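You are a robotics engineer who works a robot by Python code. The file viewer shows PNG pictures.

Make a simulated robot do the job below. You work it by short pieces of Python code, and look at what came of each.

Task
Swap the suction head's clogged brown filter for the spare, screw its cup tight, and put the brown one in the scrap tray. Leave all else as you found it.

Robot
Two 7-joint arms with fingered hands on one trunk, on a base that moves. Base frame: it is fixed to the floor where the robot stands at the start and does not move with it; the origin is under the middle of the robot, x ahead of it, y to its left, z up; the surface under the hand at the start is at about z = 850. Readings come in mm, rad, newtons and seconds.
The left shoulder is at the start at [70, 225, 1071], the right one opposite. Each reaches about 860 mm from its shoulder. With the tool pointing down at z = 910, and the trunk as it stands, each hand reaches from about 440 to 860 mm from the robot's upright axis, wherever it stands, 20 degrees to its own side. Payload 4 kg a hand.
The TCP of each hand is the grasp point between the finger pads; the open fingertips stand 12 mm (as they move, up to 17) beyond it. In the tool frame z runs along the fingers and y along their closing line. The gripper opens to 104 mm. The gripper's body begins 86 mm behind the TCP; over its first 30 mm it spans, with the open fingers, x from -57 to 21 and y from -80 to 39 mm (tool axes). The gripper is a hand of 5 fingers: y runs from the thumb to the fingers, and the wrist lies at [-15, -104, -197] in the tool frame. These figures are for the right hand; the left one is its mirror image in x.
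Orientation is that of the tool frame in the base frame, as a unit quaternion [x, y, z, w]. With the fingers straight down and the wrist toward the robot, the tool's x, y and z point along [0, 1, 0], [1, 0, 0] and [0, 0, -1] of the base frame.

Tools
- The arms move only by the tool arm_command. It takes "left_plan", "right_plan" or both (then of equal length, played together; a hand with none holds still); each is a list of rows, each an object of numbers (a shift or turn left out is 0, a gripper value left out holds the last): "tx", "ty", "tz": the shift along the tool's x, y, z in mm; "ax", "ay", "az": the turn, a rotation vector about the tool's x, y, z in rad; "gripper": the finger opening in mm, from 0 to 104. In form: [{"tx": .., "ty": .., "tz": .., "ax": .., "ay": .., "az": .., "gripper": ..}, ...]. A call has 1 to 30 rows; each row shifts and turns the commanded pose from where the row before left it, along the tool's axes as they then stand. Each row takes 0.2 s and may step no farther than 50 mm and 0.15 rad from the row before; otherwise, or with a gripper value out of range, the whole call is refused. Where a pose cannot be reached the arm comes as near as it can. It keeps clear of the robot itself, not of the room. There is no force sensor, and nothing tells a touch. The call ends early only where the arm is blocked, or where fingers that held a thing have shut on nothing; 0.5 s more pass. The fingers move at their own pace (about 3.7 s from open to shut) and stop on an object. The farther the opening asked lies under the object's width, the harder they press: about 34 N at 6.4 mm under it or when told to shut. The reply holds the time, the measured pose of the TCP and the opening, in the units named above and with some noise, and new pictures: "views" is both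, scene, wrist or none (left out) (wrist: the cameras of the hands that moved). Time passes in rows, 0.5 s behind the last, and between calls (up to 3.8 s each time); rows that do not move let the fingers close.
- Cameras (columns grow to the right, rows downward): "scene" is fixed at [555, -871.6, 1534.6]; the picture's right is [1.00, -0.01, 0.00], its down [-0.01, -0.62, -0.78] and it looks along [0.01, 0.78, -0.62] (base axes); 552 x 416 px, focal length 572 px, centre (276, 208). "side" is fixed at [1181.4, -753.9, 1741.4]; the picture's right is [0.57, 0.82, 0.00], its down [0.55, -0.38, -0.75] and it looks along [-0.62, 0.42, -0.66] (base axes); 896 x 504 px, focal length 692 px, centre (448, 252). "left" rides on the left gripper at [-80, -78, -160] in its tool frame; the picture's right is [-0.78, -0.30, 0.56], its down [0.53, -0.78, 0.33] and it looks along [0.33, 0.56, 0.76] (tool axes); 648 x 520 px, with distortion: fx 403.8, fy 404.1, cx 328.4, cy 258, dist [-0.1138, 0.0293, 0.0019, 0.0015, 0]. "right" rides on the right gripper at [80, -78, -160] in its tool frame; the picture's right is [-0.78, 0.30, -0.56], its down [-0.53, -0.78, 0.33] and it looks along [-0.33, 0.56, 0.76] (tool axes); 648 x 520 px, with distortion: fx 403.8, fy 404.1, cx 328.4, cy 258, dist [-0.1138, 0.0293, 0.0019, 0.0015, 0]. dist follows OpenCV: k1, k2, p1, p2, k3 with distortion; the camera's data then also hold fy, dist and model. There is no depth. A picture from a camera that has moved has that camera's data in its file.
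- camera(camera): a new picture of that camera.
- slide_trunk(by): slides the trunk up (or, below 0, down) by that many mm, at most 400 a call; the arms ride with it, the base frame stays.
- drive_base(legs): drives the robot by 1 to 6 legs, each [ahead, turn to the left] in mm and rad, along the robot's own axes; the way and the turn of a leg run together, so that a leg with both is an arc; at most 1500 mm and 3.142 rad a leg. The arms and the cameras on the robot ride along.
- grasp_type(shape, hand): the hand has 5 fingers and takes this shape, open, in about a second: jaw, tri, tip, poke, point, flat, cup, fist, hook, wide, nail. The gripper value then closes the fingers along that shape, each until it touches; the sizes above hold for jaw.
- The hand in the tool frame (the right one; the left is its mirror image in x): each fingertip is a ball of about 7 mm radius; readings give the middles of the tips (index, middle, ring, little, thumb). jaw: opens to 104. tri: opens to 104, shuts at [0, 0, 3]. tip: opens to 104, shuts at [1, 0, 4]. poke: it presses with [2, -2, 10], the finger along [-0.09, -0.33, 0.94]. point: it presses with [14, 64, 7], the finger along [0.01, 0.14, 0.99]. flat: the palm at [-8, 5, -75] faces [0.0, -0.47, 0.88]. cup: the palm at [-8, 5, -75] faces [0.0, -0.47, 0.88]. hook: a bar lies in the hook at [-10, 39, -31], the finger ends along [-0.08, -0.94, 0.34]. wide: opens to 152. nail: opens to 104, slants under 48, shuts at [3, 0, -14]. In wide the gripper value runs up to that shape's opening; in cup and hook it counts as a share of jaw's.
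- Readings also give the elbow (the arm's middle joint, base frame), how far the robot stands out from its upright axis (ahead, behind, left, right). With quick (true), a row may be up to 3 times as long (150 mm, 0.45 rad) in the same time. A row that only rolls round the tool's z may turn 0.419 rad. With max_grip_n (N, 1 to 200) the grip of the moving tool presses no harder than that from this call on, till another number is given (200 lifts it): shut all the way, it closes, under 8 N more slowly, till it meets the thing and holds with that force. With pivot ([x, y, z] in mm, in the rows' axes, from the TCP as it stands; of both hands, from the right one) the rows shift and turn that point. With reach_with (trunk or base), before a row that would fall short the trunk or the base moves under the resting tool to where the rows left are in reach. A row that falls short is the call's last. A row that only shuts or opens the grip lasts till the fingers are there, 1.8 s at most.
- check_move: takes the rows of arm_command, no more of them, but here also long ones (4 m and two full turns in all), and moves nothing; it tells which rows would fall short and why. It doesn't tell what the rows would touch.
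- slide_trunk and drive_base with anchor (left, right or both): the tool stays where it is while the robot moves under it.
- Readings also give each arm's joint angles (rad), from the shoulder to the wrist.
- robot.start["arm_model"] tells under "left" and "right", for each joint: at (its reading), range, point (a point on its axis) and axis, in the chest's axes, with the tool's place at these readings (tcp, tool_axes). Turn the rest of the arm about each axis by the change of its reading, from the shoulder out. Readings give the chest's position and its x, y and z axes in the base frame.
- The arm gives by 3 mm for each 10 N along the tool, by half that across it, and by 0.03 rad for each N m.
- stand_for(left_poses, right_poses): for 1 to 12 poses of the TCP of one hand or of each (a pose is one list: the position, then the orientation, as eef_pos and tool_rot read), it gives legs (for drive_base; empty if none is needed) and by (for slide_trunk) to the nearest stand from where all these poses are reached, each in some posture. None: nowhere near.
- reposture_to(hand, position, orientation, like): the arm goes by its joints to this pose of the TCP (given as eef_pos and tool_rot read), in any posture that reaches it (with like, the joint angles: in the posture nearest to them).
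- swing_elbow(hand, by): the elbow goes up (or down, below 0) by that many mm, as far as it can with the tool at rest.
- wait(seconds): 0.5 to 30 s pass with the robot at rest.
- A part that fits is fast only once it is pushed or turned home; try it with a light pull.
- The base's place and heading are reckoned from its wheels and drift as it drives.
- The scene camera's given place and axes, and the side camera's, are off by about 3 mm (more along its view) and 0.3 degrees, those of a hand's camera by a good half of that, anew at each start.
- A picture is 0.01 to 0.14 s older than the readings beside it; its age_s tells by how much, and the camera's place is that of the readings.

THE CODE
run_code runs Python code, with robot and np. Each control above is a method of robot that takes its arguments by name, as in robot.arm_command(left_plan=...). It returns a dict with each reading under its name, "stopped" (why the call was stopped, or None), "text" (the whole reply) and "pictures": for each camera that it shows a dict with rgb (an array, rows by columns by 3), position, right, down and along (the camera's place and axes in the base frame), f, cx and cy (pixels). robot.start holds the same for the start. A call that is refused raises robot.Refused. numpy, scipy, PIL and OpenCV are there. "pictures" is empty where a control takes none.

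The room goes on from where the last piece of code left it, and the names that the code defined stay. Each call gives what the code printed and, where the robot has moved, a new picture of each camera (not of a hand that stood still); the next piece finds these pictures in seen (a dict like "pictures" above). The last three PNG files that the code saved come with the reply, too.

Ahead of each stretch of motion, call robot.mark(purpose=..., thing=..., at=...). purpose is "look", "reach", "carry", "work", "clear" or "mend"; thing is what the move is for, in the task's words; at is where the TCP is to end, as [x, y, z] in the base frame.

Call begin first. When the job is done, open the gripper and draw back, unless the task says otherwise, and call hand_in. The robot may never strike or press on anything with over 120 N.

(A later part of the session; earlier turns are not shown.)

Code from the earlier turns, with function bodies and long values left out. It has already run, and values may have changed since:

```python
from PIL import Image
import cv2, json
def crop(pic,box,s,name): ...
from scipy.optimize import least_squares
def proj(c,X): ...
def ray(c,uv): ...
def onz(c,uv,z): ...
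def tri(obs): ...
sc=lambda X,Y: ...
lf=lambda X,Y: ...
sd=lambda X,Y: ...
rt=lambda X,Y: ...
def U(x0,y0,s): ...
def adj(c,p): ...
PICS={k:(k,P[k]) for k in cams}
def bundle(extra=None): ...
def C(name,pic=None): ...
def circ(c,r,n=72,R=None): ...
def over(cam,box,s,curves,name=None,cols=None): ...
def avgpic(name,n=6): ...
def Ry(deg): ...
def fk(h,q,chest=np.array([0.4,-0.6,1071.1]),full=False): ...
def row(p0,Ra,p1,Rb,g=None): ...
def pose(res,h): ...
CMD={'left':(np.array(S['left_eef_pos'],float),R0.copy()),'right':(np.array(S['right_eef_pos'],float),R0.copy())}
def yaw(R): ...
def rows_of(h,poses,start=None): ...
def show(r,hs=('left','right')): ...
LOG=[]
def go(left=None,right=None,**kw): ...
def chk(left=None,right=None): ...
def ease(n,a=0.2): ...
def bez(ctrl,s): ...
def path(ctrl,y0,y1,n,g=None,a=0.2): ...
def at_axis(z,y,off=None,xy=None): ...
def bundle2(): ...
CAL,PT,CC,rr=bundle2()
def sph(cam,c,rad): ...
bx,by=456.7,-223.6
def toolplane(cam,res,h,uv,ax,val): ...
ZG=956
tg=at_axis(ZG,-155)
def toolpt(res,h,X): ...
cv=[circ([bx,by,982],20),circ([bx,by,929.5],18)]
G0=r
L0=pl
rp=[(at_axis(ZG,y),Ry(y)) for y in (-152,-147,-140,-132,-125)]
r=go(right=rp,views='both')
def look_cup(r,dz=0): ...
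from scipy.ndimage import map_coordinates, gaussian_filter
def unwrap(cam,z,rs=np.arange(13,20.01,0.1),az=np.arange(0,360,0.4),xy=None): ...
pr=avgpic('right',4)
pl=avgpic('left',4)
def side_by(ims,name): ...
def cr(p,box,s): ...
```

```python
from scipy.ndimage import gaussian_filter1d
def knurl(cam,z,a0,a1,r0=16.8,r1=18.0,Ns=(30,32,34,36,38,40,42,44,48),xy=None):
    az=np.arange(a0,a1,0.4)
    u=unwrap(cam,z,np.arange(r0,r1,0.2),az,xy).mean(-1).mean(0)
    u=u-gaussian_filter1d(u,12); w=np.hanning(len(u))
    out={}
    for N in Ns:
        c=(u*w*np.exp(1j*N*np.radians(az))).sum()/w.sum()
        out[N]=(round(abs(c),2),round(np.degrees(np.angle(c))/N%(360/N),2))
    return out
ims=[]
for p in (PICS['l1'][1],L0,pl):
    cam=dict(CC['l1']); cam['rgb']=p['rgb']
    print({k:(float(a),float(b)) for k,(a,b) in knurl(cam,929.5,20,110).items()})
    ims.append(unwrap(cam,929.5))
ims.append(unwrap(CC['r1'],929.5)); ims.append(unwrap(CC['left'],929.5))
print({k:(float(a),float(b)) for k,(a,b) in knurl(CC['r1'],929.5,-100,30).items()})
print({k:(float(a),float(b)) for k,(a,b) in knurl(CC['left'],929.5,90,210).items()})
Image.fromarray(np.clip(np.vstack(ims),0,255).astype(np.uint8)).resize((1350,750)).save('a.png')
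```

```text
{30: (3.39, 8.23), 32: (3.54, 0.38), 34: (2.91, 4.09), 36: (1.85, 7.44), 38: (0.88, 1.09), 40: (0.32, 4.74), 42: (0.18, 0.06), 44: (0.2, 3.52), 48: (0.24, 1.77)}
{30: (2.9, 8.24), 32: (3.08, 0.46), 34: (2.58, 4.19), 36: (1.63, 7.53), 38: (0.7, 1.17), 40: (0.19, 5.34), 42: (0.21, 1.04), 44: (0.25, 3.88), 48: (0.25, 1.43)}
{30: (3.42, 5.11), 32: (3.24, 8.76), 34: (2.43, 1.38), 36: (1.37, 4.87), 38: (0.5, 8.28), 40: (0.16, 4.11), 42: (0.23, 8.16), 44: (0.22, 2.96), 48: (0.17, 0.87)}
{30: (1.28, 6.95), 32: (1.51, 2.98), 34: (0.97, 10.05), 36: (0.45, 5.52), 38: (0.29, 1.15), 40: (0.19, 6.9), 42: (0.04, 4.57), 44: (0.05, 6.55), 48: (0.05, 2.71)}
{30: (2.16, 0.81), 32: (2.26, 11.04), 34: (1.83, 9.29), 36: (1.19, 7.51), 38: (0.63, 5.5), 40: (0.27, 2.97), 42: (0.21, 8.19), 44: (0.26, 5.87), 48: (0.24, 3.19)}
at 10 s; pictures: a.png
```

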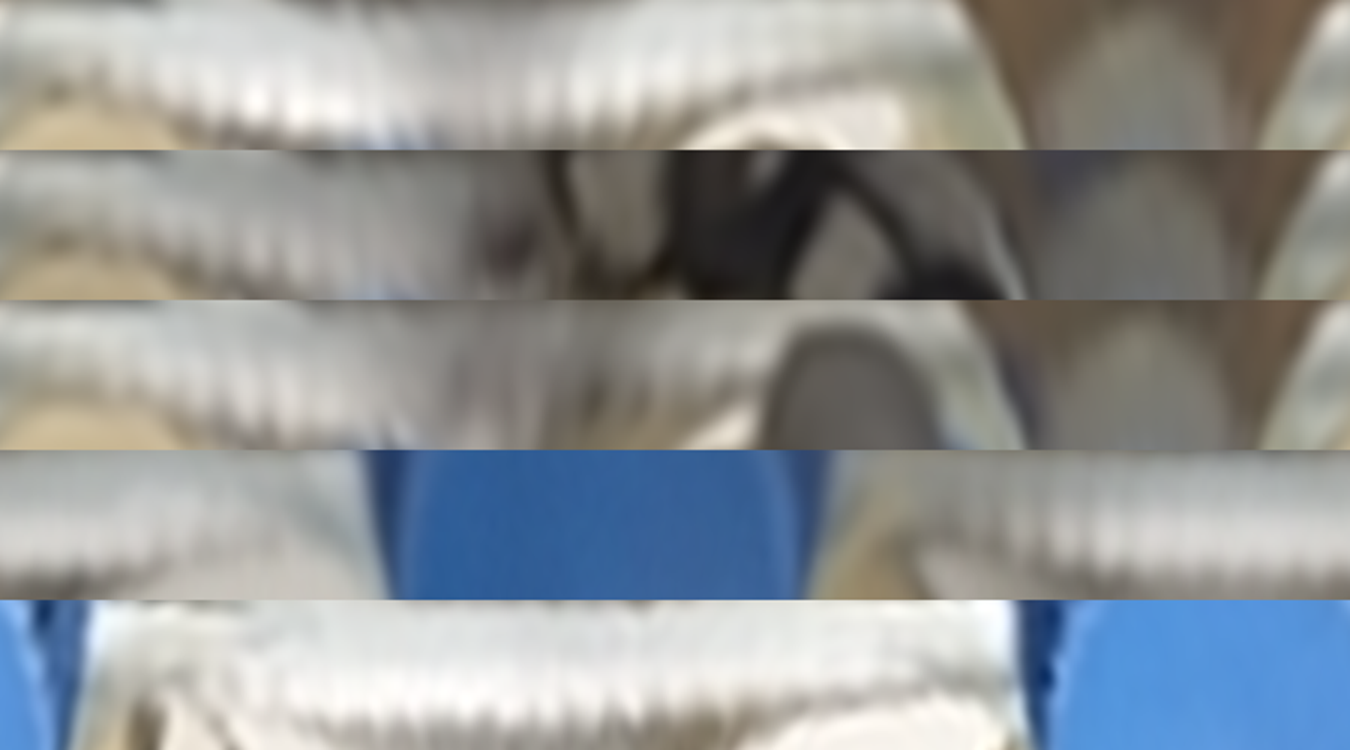

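```python
def turn(y0,y1,z0,z1,g=None,step=8.0,a=0.12):
    n=max(3,int(np.ceil(abs(y1-y0)/step)))
    while np.max(np.diff(np.r_[0,ease(n,a)]))*abs(y1-y0)>8.55: n+=1
    return [(at_axis(z0+(z1-z0)*s,y0+(y1-y0)*s),Ry(y0+(y1-y0)*s),g) for s in ease(n,a)]
offR=np.array([-3.8,0.6,0])
r=go(right=turn(-125,35,ZG,ZG+1.2),views='both')
print(toolpt(r,'right',[bx,by,982]))
pl=look_cup(r)
def holepos(cam,X,w=7):
    uv=proj(cam,X); x0,y0=int(uv[0])-w,int(uv[1])-w
    g=np.asarray(cam['rgb'],float)[y0:y0+2*w+1,x0:x0+2*w+1,2]
    m=np.clip(np.median(g)*0.8-g,0,None); yy,xx=np.mgrid[:g.shape[0],:g.shape[1]]
    return np.array([x0+(m*xx).sum()/m.sum()+.5,y0+(m*yy).sum()/m.sum()+.5])
```

```text
t 14.7 stopped None chest [-0.8, 0.5, 1070.8]
right [ 452.4 -219.2  955.2] yaw 35.1 err [-1.63  1.63 -2.  ] [0.06 0.36 0.13] w 19.6 q [2.342, 1.21, -2.152, 2.206, -1.497, 0.934, -2.763] elbow [173.7, -531.2, 1153.9]
   tips [[7.3, 15.5, 3.9], [-10.6, 20.3, 3.4], [-27.2, 12.7, 0.4], [-42.1, 14.0, -12.2], [0.8, -19.9, 2.1]]
[ -5.95   0.86 -26.83]
at 15 s; pictures: scene, right, side, a.png, b.png
```

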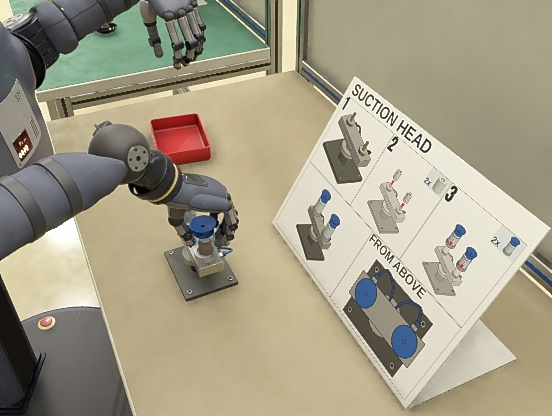

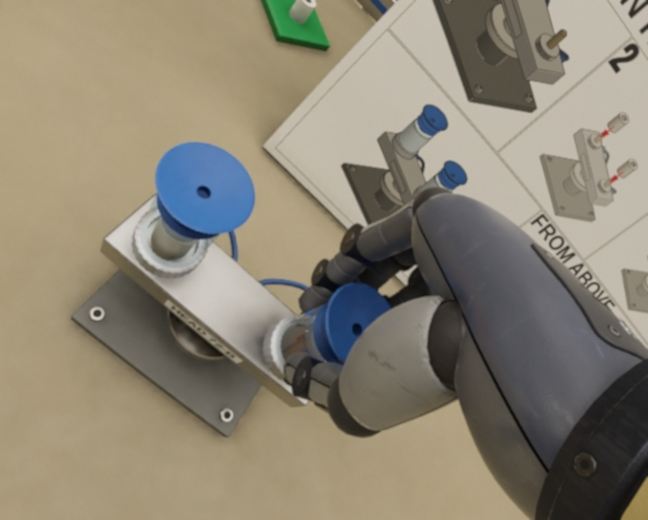

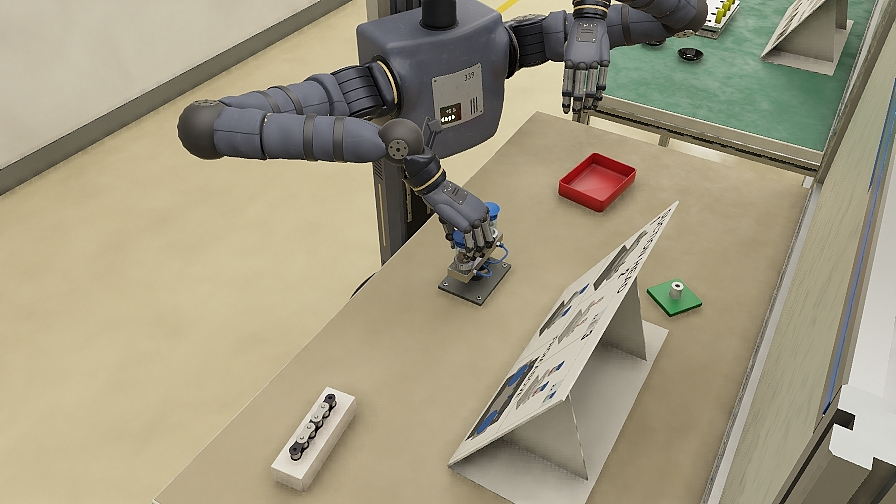

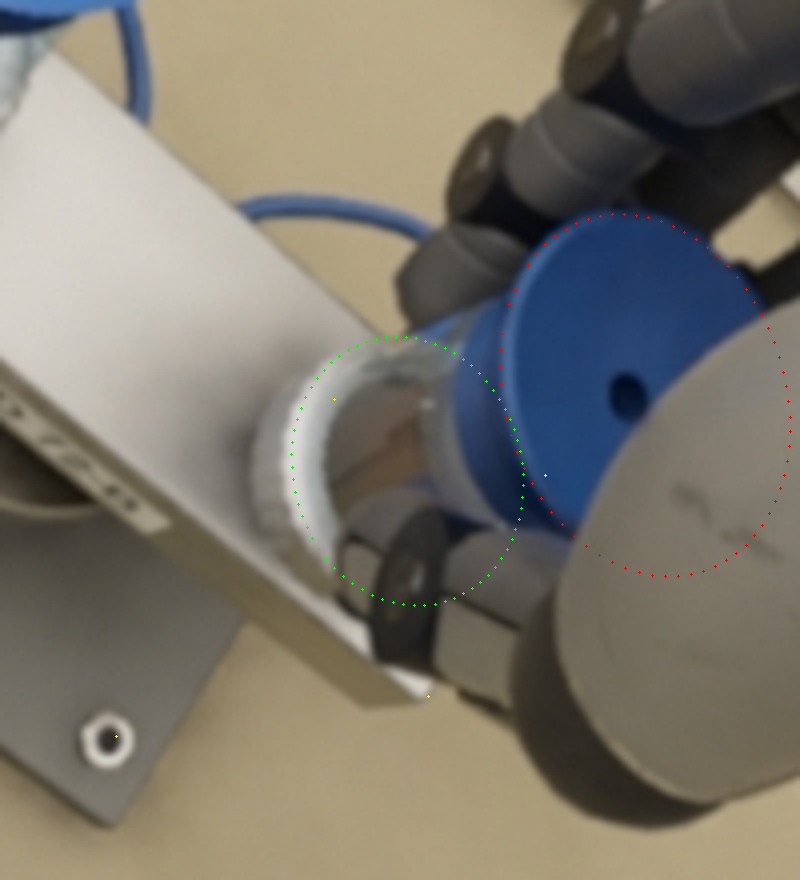

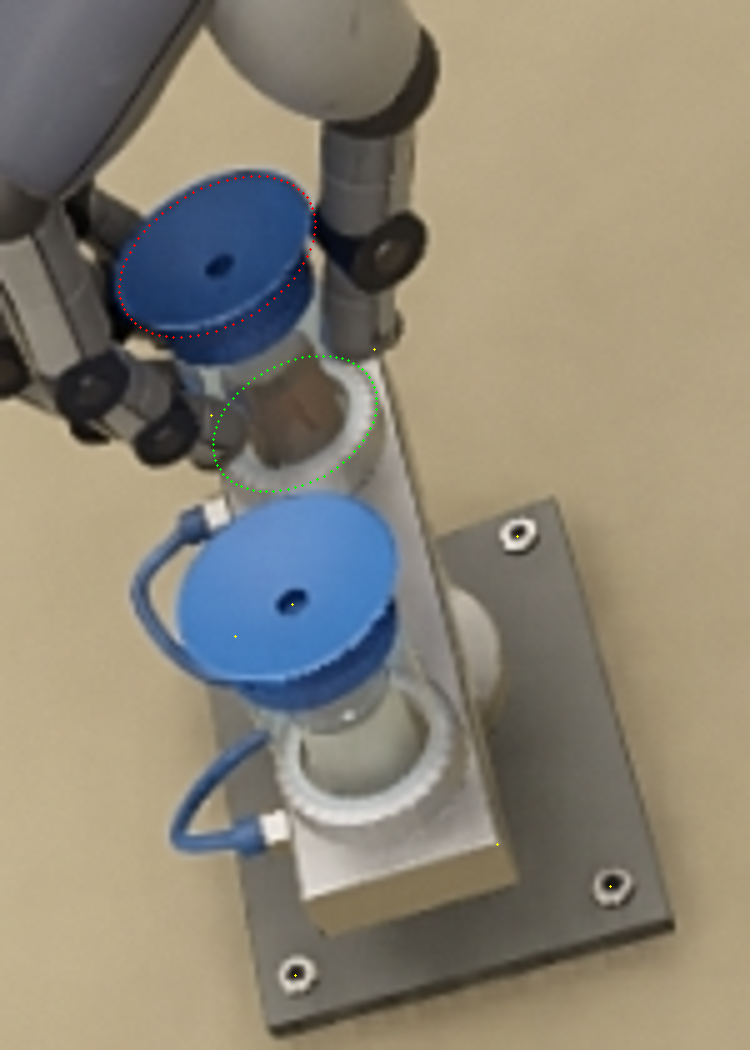

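```python
def rise(p,dz=0):
    cam=C('left',p)
    o=holepos(cam,PT['ohole'],6)-proj(cam,PT['ohole'])
    X=PT['bhole']+[0,0,dz]
    b=holepos(cam,X,6)-proj(cam,X)-o
    J=proj(cam,X+[0,0,1])-proj(cam,X)
    return round(float(dz+b@J/(J@J)),2), round(float(np.cross(np.r_[J,0],np.r_[b,0])[2]/np.linalg.norm(J)),2), o
print(rise(PICS['l1'][1]),rise(L0),rise(avgpic('left',4)))
```

```text
(-0.53, -0.07, array([-0.39, -0.75])) (-1.03, -0.2, array([-0.51, -0.82])) (0.52, -0.43, array([-0.31, -0.86]))
at 15 s; pictures: none, as the robot has not moved
```

```python
def gop(h,poses,pivot,**kw):
    pv=np.array(pivot,float)
    st=(CMD[h][0]+CMD[h][1]@pv,CMD[h][1])
    rows=rows_of(h,[(q[0]+q[1]@pv,)+tuple(q[1:]) for q in poses],st)
    rows=[{k:v for k,v in x.items() if abs(v)>1e-7 or k in('gripper','az')} for x in rows]
    for x in rows:
        if abs(x['az'])<1e-7: x['az']=0.0
    r=robot.arm_command(**{h+'_plan':rows},pivot=pv.tolist(),**kw)
    CMD[h]=(np.array(poses[-1][0],float),poses[-1][1]); LOG.append(r); show(r,[h])
    if r['stopped']: print(r['text'])
    return r
def roll(y0,y1,z,g=None,n=14):
    return [(at_axis(z,y0+(y1-y0)*s),Ry(y0+(y1-y0)*s),g) for s in ease(n,0.2)]
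offR=np.array([-1.5,0.4,0])
z=ZG+0.5
robot.mark(purpose='reach',thing='cup over the brown filter',at=at_axis(z,-155).tolist())
rp=[CMD['right']+(44,),(at_axis(z,32),Ry(32))]+roll(32,-155,z)+[(at_axis(z,-155),Ry(-155),0)]
r=gop('right',rp,offR,max_grip_n=15,views='both')
print(toolpt(r,'right',[bx,by,982]))
pl=look_cup(r,1); print(rise(pl))
```

```text
t 20.6 stopped None chest [0.3, 0.4, 1071.1]
right [ 458.6 -226.   956.7] yaw -155.3 err [ 0.9  -1.21  0.2 ] [-0.25  0.03 -0.25] w 23.1 q [2.185, 0.487, -2.253, 1.541, -0.785, 1.888, 0.349] elbow [320.5, -367.5, 1232.3]
   tips [[6.0, 20.1, 4.6], [-11.5, 21.0, 3.7], [-27.1, 13.6, 0.6], [-42.2, 15.9, -11.7], [0.0, -18.5, 2.9]]
[ -2.88   0.78 -25.31]
(1.21, 1.25, array([-0.81,  1.36]))
at 21 s; pictures: scene, right, side, a.png, b.png
```

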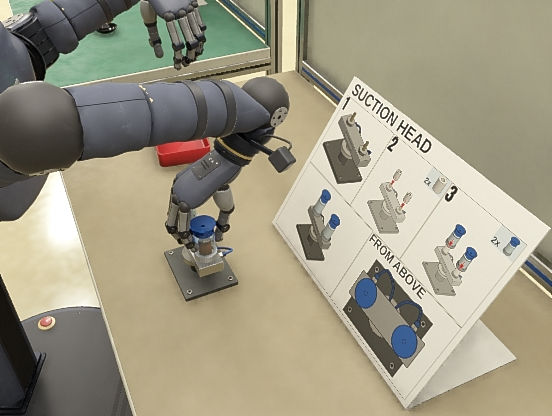

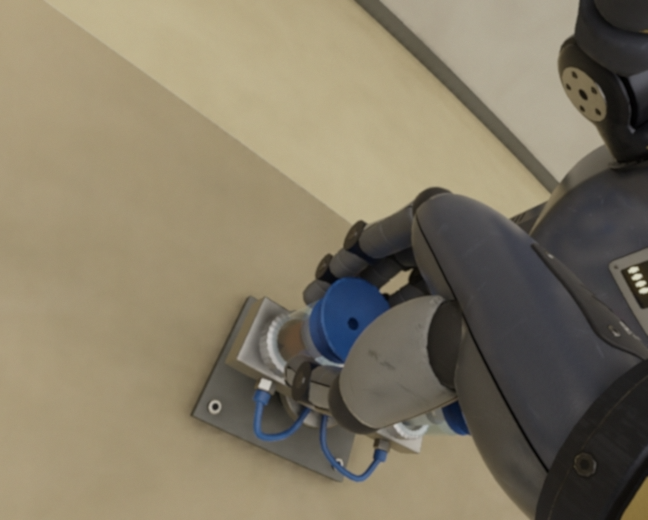

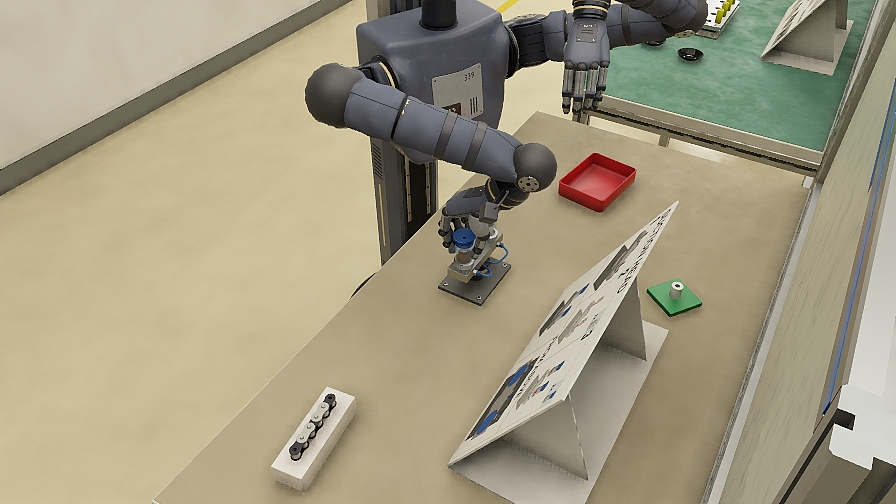

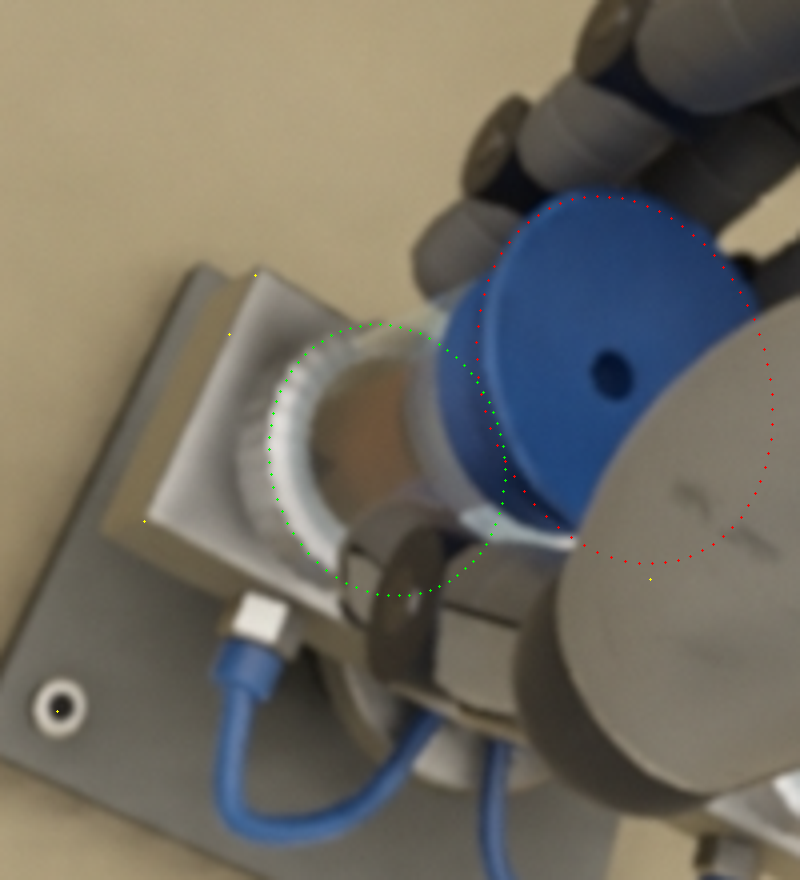

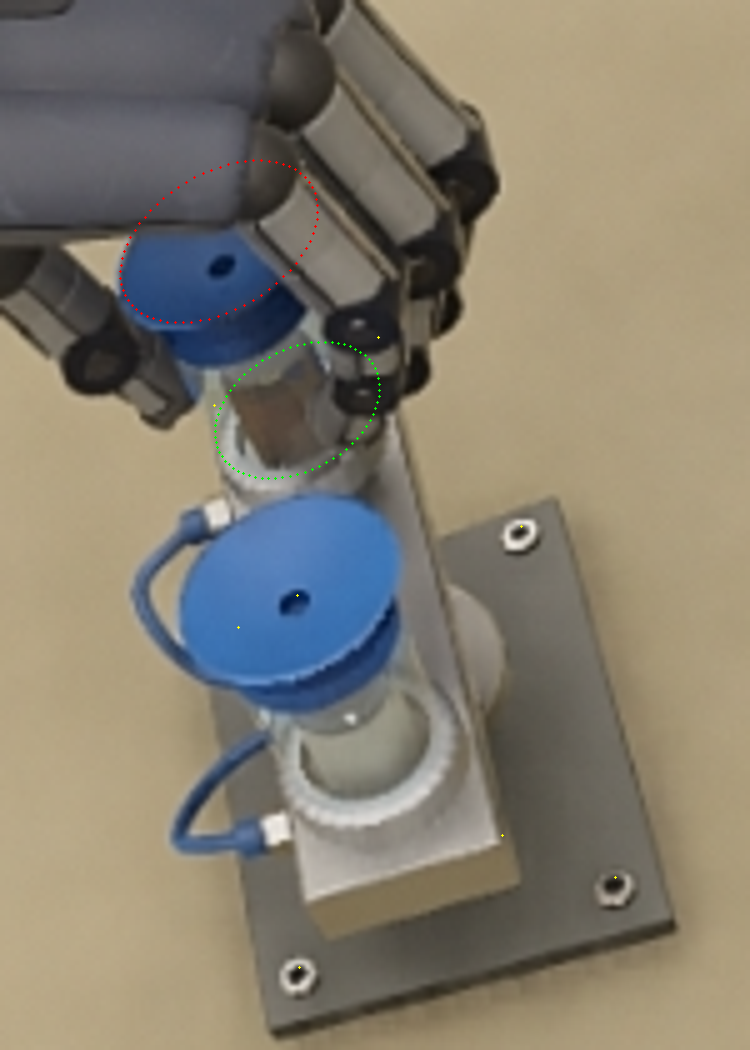

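```python
offR=np.array([-2.4,0.6,0])
robot.mark(purpose='work',thing='cup over the brown filter',at=at_axis(z+3,35).tolist())
r=go(right=turn(-155,35,z,z+3.0),views='both')
print(toolpt(r,'right',[bx,by,982]))
pl=look_cup(r,2.5); print(rise(avgpic('left',3),2))
```

```text
t 26.0 stopped None chest [-1.1, -0.0, 1071.1]
right [ 453.2 -222.4  957.2] yaw 35.2 err [-1.63 -0.42 -2.3 ] [-0.31 -0.1   0.23] w 23.0 q [2.265, 1.227, -2.054, 2.201, -1.513, 0.977, -2.768] elbow [174.7, -528.9, 1145.4]
   tips [[6.0, 19.0, 4.1], [-11.0, 20.2, 3.7], [-27.1, 13.6, 0.6], [-42.2, 15.9, -11.7], [0.3, -19.5, 3.1]]
[ -3.13   2.12 -24.79]
(1.4, -0.33, array([0.12, 1.26]))
at 26 s; pictures: scene, right, side, a.png, b.png
```

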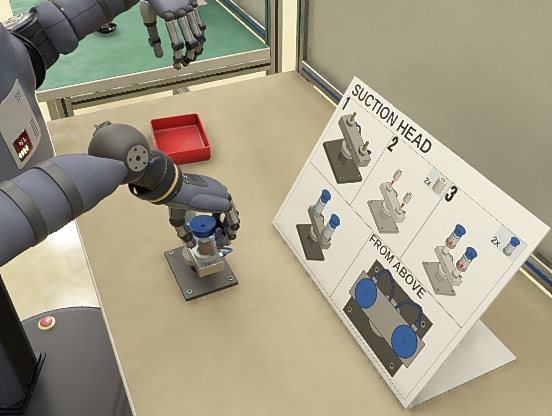

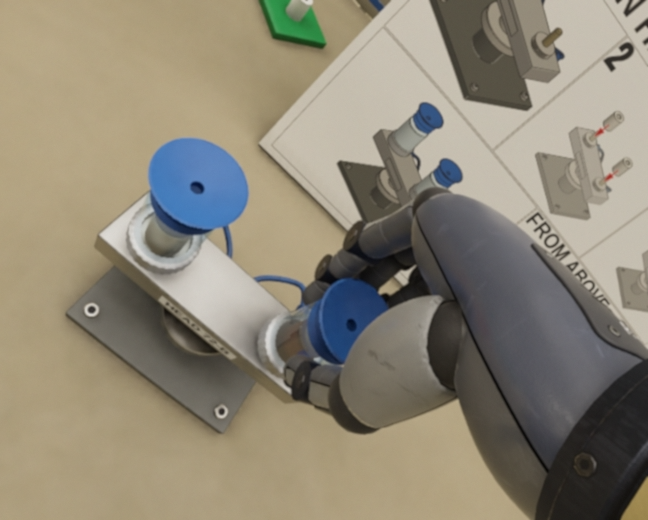

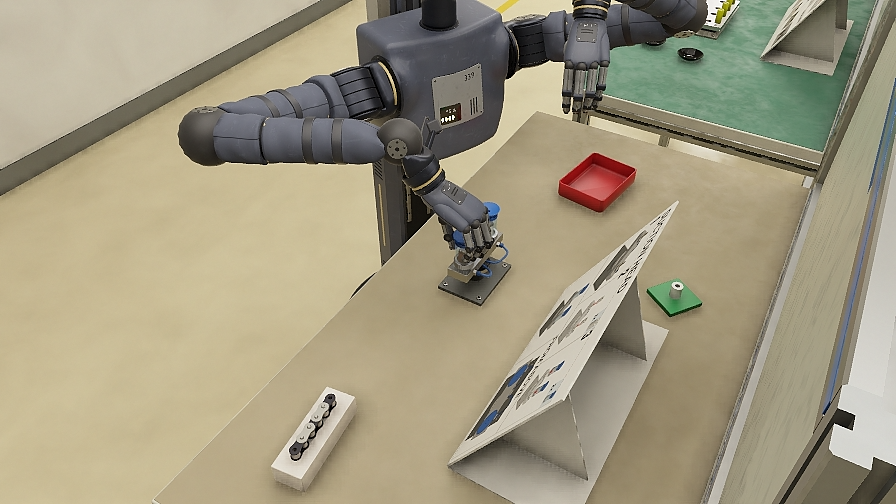

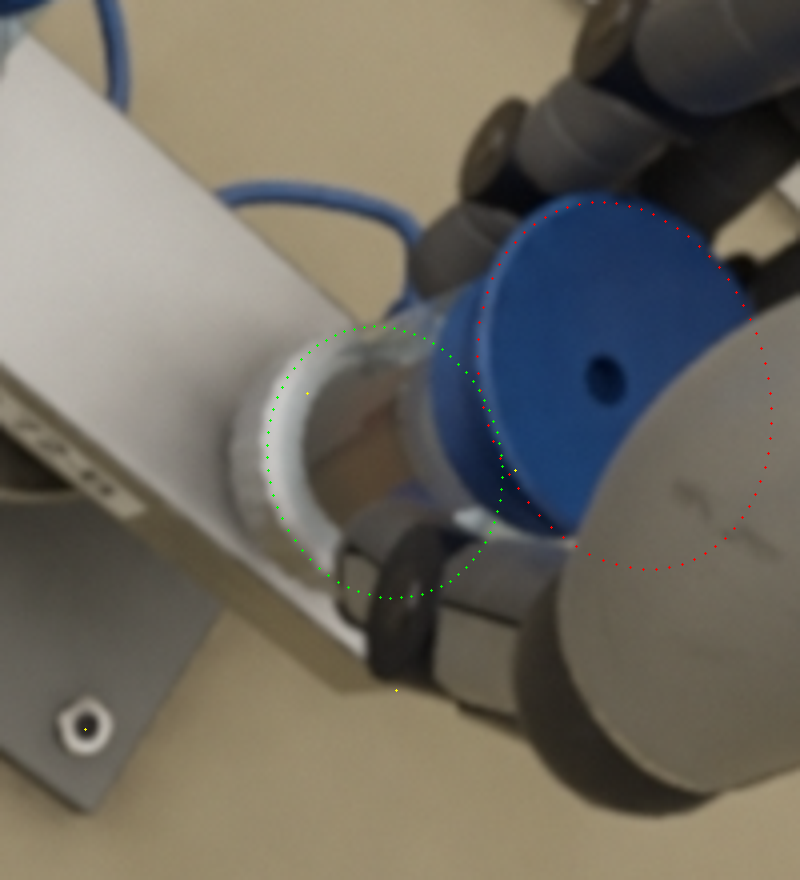

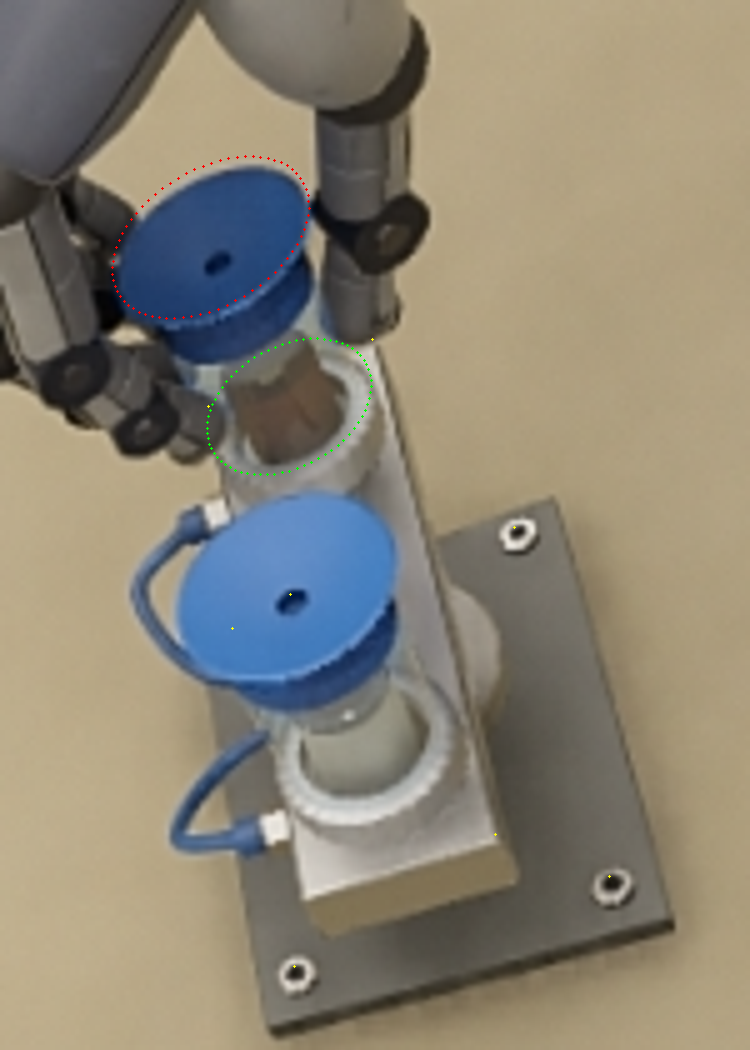

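```python
def unscrew_stroke(z):
    global offR
    offR=np.array([-1.5,0.4,0])
    robot.mark(purpose='reach',thing='cup over the brown filter',at=at_axis(z,-155).tolist())
    rp=[CMD['right']+(44,),(at_axis(z,32),Ry(32))]+roll(32,-155,z)+[(at_axis(z,-155),Ry(-155),0)]
    r0=gop('right',rp,offR,max_grip_n=15,views='wrist')
    if r0['stopped']: return r0,r0
    offR=np.array([-2.4,0.6,0])
    robot.mark(purpose='work',thing='cup over the brown filter',at=at_axis(z+3.5,35).tolist())
    return r0,go(right=turn(-155,35,z,z+3.5),views='both')
z=957.5
r0,r=unscrew_stroke(z)
print(toolpt(r,'right',[bx,by,982]))
pl=look_cup(r,3); print(rise(avgpic('left',3),3))
```

```text
t 32.1 stopped None chest [-0.2, 0.4, 1072.0]
right [ 458.6 -226.6  956.6] yaw -155.1 err [ 0.9  -1.81 -0.9 ] [-0.16 -0.04 -0.09] w 23.3 q [2.171, 0.497, -2.229, 1.538, -0.799, 1.901, 0.356] elbow [324.9, -367.2, 1228.9]
   tips [[7.0, 19.8, 3.8], [-11.4, 22.0, 4.1], [-26.8, 14.2, 0.6], [-42.9, 15.4, -11.7], [-0.7, -18.3, 1.8]]
t 37.6 stopped None chest [-1.0, 1.6, 1072.4]
right [ 453.  -223.3  959.4] yaw 35.2 err [-1.83 -1.32 -1.6 ] [-0.15 -0.05  0.23] w 22.5 q [2.269, 1.227, -2.059, 2.199, -1.51, 0.974, -2.773] elbow [173.0, -528.1, 1143.8]
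   tips [[7.0, 19.8, 3.8], [-11.1, 20.1, 4.4], [-26.8, 14.2, 0.6], [-42.9, 15.4, -11.7], [1.5, -19.1, 3.4]]
[ -2.44   2.83 -22.6 ]
(1.64, -0.23, array([0.11, 1.16]))
at 38 s; pictures: scene, side, a.png, b.png
```

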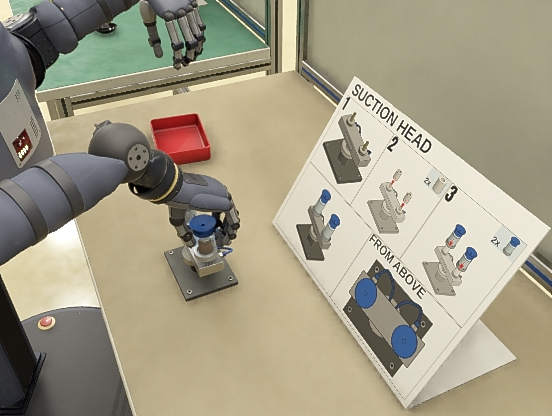

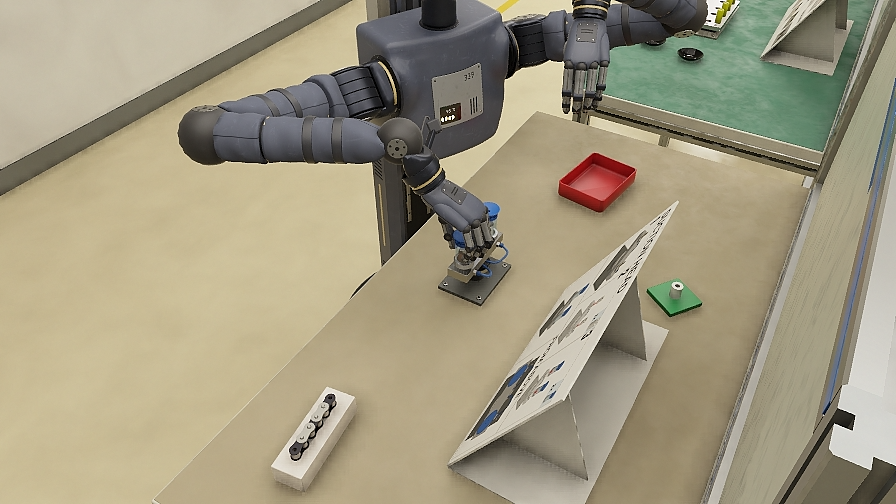

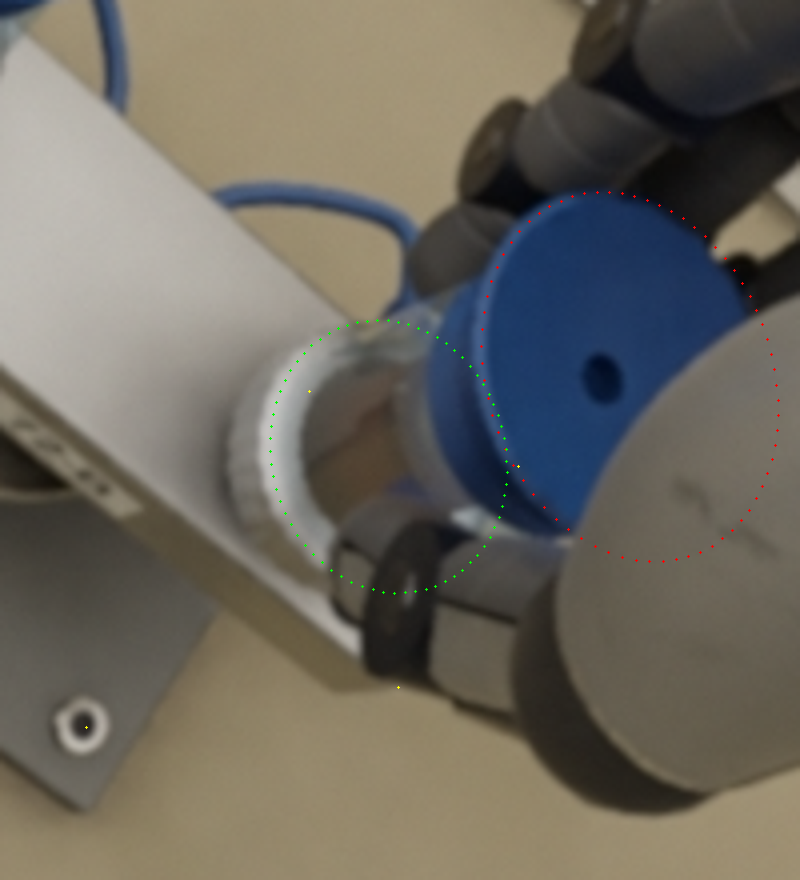

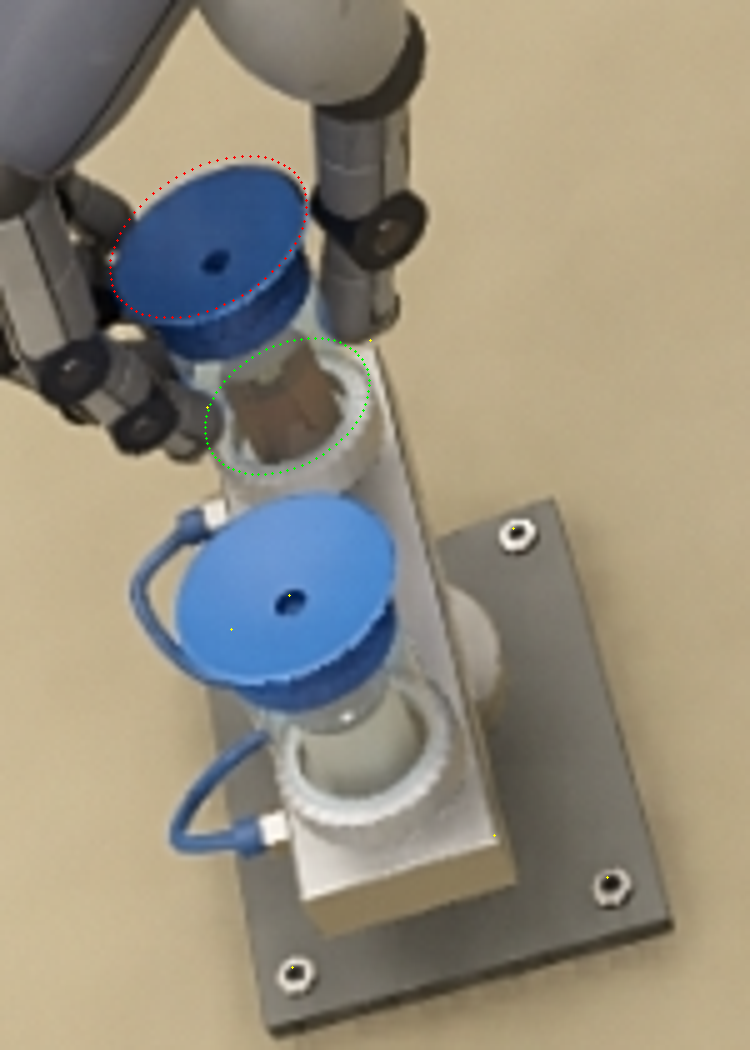

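```python
def samp(cam,uv,ch):
    return map_coordinates(ch,[uv[...,1]-.5,uv[...,0]-.5],order=1)
def rim_edges(cam,c,rad,a0=0,a1=360,w=4,thr=8):
    g=np.asarray(cam['rgb'],float); ch=g[...,2]-g[...,0]
    t=np.radians(np.arange(a0,a1,4)); X=np.array(c)+np.stack([rad*np.cos(t),rad*np.sin(t),0*t],1)
    uv=proj(cam,X); t2=t+0.01; tg=proj(cam,np.array(c)+np.stack([rad*np.cos(t2),rad*np.sin(t2),0*t],1))-uv
    n=np.stack([tg[:,1],-tg[:,0]],1); n/=np.linalg.norm(n,axis=1)[:,None]; n*=np.sign(((uv-proj(cam,c))*n).sum(1))[:,None]
    s=np.arange(-w,w+.01,.1); prof=samp(cam,uv[:,None]+n[:,None]*s[None,:,None],gaussian_filter(ch,.6))
    gr=-gaussian_filter1d(prof,5,order=1,axis=1)*10; k=gr.argmax(1); ok=gr.max(1)>thr
    return t[ok],(uv+n*s[k][:,None])[ok],n[ok]
def darkdot(cam,X,w=5,it=3,ch=None):
    g=np.asarray(cam['rgb'],float); g=g.mean(-1) if ch is None else g[...,ch]
    from scipy.ndimage import gaussian_laplace
    uv=proj(cam,X); x0,y0=int(uv[0])-20,int(uv[1])-20
    Lp=gaussian_laplace(g[y0:y0+41,x0:x0+41],w/2.5)
    Z=cv2.resize(Lp,None,fx=10,fy=10,interpolation=cv2.INTER_CUBIC)[150:260,150:260]
    Z=np.clip(Z-0.7*Z.max(),0,None); yy,xx=np.mgrid[:110,:110]
    return np.array([x0+15+((Z*xx).sum()/Z.sum()+.5)/10,y0+15+((Z*yy).sum()/Z.sum()+.5)/10])
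def refit(cam,names,ws):
    uvs=[darkdot(cam,PT[n],w) for n,w in zip(names,ws)]
    f=lambda p:np.concatenate([p/np.array([1,1,1,.002,.002,.002])]+[(proj(adj(cam,p),PT[n])-uv)/.2 for n,uv in zip(names,uvs)])
    q=least_squares(f,np.zeros(6),x_scale=[1,1,1,.002,.002,.002]); return adj(cam,q.x),q.fun[6:]*.2
for L in LOG:
    if abs(yaw(pose(L,'right')[1])-35)<2:
        cam0=C('right',L['pictures']['right']); cam,res=refit(cam0,['ohole','s1','s3'],[10,5,5])
        uv=darkdot(cam,PT['bhole']+[0,0,1.5],10)
        J=proj(cam,PT['bhole']+[0,0,1])-proj(cam,PT['bhole']); b=uv-proj(cam,PT['bhole'])
        print(L['time'],'cam',cam['position'],res,'rise',b@J/(J@J),'perp px',(J[0]*b[1]-J[1]*b[0])/np.linalg.norm(J),uv)
    elif 'right' in L['pictures'] and L['time']>8:
        print(L['time'],darkdot(C('right',L['pictures']['right']),PT['bhole']+[0,0,1.5],10))
```

```text
8.8 [356.43 326.79]
10.2 [356.21 325.86]
14.7 cam [ 343.82 -198.52 1116.4 ] [-0.1   0.02  0.   -0.03  0.14  0.01] rise 0.543921102217343 perp px -0.35884836183967894 [357.46 329.3 ]
20.6 [353.42 323.74]
26.0 cam [ 344.65 -200.09 1117.36] [-0.07  0.02 -0.09  0.07  0.17 -0.07] rise 1.4241357777394352 perp px -1.1453024842743236 [351.62 324.73]
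32.1 [355.27 322.76]
37.6 cam [ 344.67 -200.92 1118.36] [-0.08 -0.06 -0.    0.08  0.13  0.01] rise 2.0703423366119 perp px -0.758661177607952 [350.88 324.56]
at 38 s; pictures: none, as the robot has not moved
```

```python
def rise_r(L,guess):
    cam,res=refit(C('right',L['pictures']['right']),['ohole','s1','s3'],[10,5,5])
    X=PT['bhole']+[0,0,guess]
    uv=darkdot(cam,X,10)
    J=proj(cam,X+[0,0,1])-proj(cam,X); b=uv-proj(cam,X)
    print('cam',cam['position'],'rise %.2f'%(guess+b@J/(J@J)),'perp px %.2f'%((J[0]*b[1]-J[1]*b[0])/np.linalg.norm(J)),uv)
    return guess+b@J/(J@J)
z=958
r0,r=unscrew_stroke(z)
rise_r(r,3.5)
pl=look_cup(r,3); print(rise(avgpic('left',3),3))
```

```text
t 43.4 stopped None chest [-0.3, -0.5, 1070.8]
right [ 459.4 -226.6  958.3] yaw -155.3 err [ 1.7  -1.81  0.3 ] [-0.04  0.16 -0.25] w 24.1 q [2.166, 0.503, -2.217, 1.536, -0.801, 1.911, 0.361] elbow [321.7, -369.0, 1228.6]
   tips [[6.1, 20.0, 4.7], [-11.1, 20.0, 3.7], [-26.5, 14.7, 0.8], [-42.3, 17.4, -12.1], [0.4, -18.6, 3.0]]
t 48.8 stopped None chest [-2.0, 0.6, 1071.1]
right [ 452.6 -221.9  960.9] yaw 35.2 err [-2.23  0.08 -0.6 ] [-0.46  0.11  0.23] w 20.8 q [2.262, 1.225, -2.042, 2.196, -1.503, 0.988, -2.775] elbow [173.3, -527.8, 1144.7]
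   tips [[6.9, 19.8, 3.8], [-10.5, 20.3, 4.8], [-27.2, 14.1, 0.8], [-42.0, 16.3, -12.0], [0.3, -19.0, 2.9]]
cam [ 345.01 -200.04 1120.5 ] rise 2.96 perp px -0.79 [350.19 325.71]
(2.64, 0.08, array([0.08, 1.35]))
at 49 s; pictures: scene, side, a.png, b.png
```

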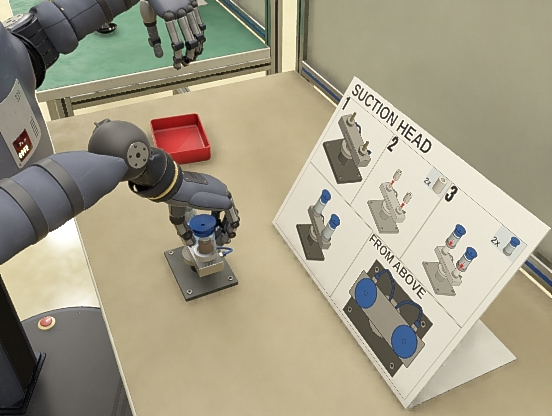

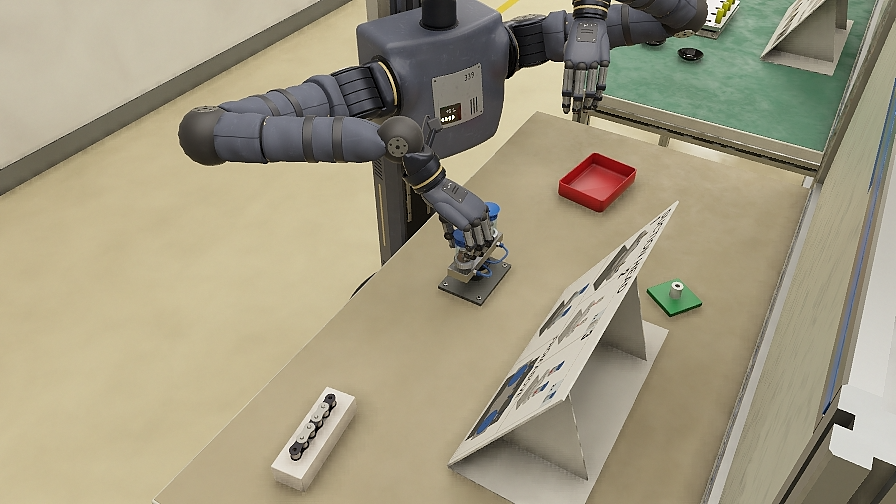

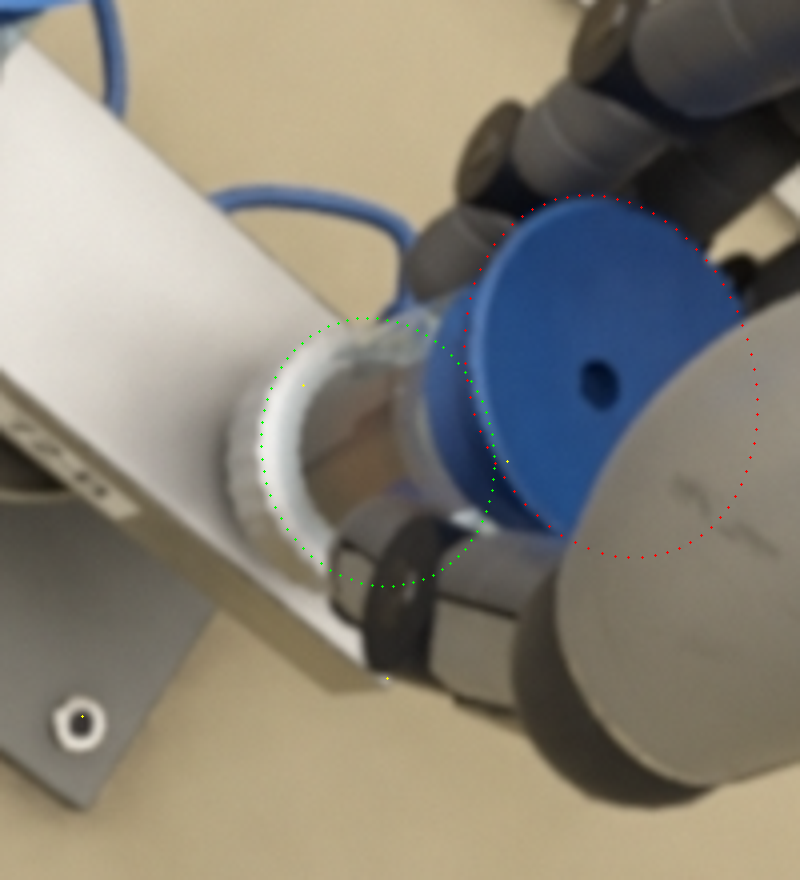

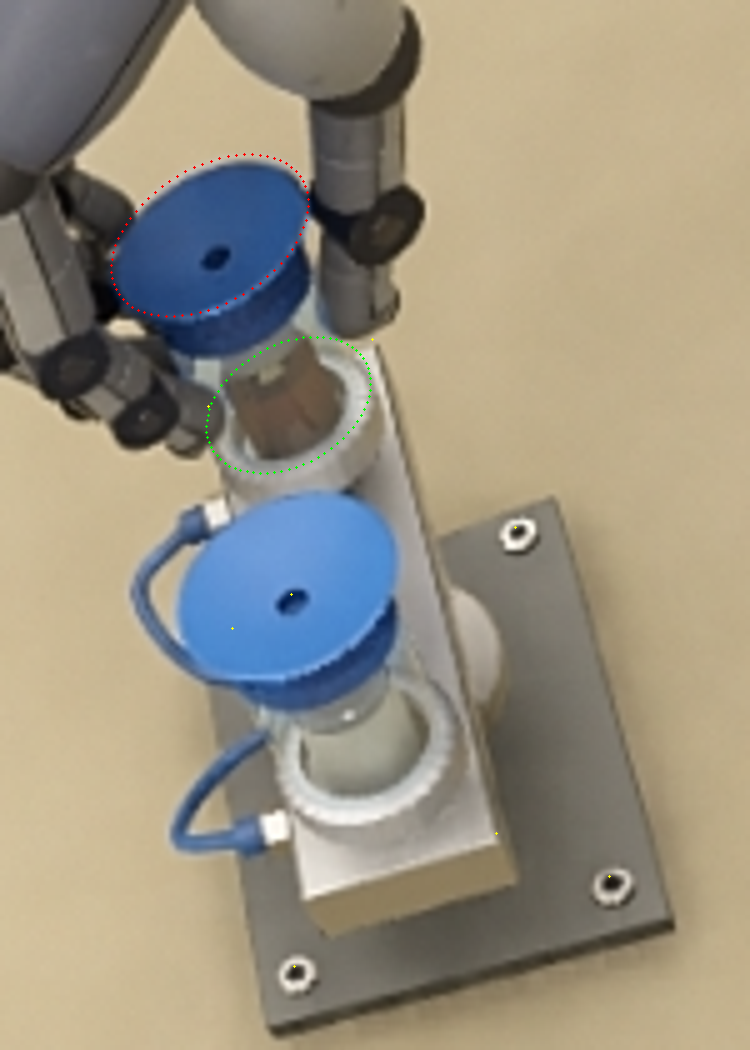

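```python
p,R=CMD['right']
robot.mark(purpose='work',thing='cup over the brown filter',at=(p+[0,0,4]).tolist())
r=go(right=[(p+[0,0,2],R),(p+[0,0,4],R)],views='both')
rise_r(r,5)
pl=look_cup(r,5); print(rise(avgpic('left',3),5))
```

```text
t 49.5 stopped None chest [0.3, 0.2, 1070.1]
right [ 452.7 -222.5  961.5] yaw 35.3 err [-2.13 -0.52 -4.  ] [-0.3   0.42  0.33] w 20.7 q [2.262, 1.225, -2.039, 2.196, -1.496, 0.993, -2.777] elbow [173.3, -527.8, 1144.7]
   tips [[6.9, 19.8, 3.8], [-11.2, 20.1, 4.6], [-27.2, 14.1, 0.8], [-42.0, 16.3, -12.0], [0.3, -19.0, 2.9]]
cam [ 345.53 -200.27 1121.76] rise 2.96 perp px -0.66 [349.27 325.83]
(2.47, -0.47, array([-0.69, -1.18]))
at 50 s; pictures: scene, side, a.png, b.png
```

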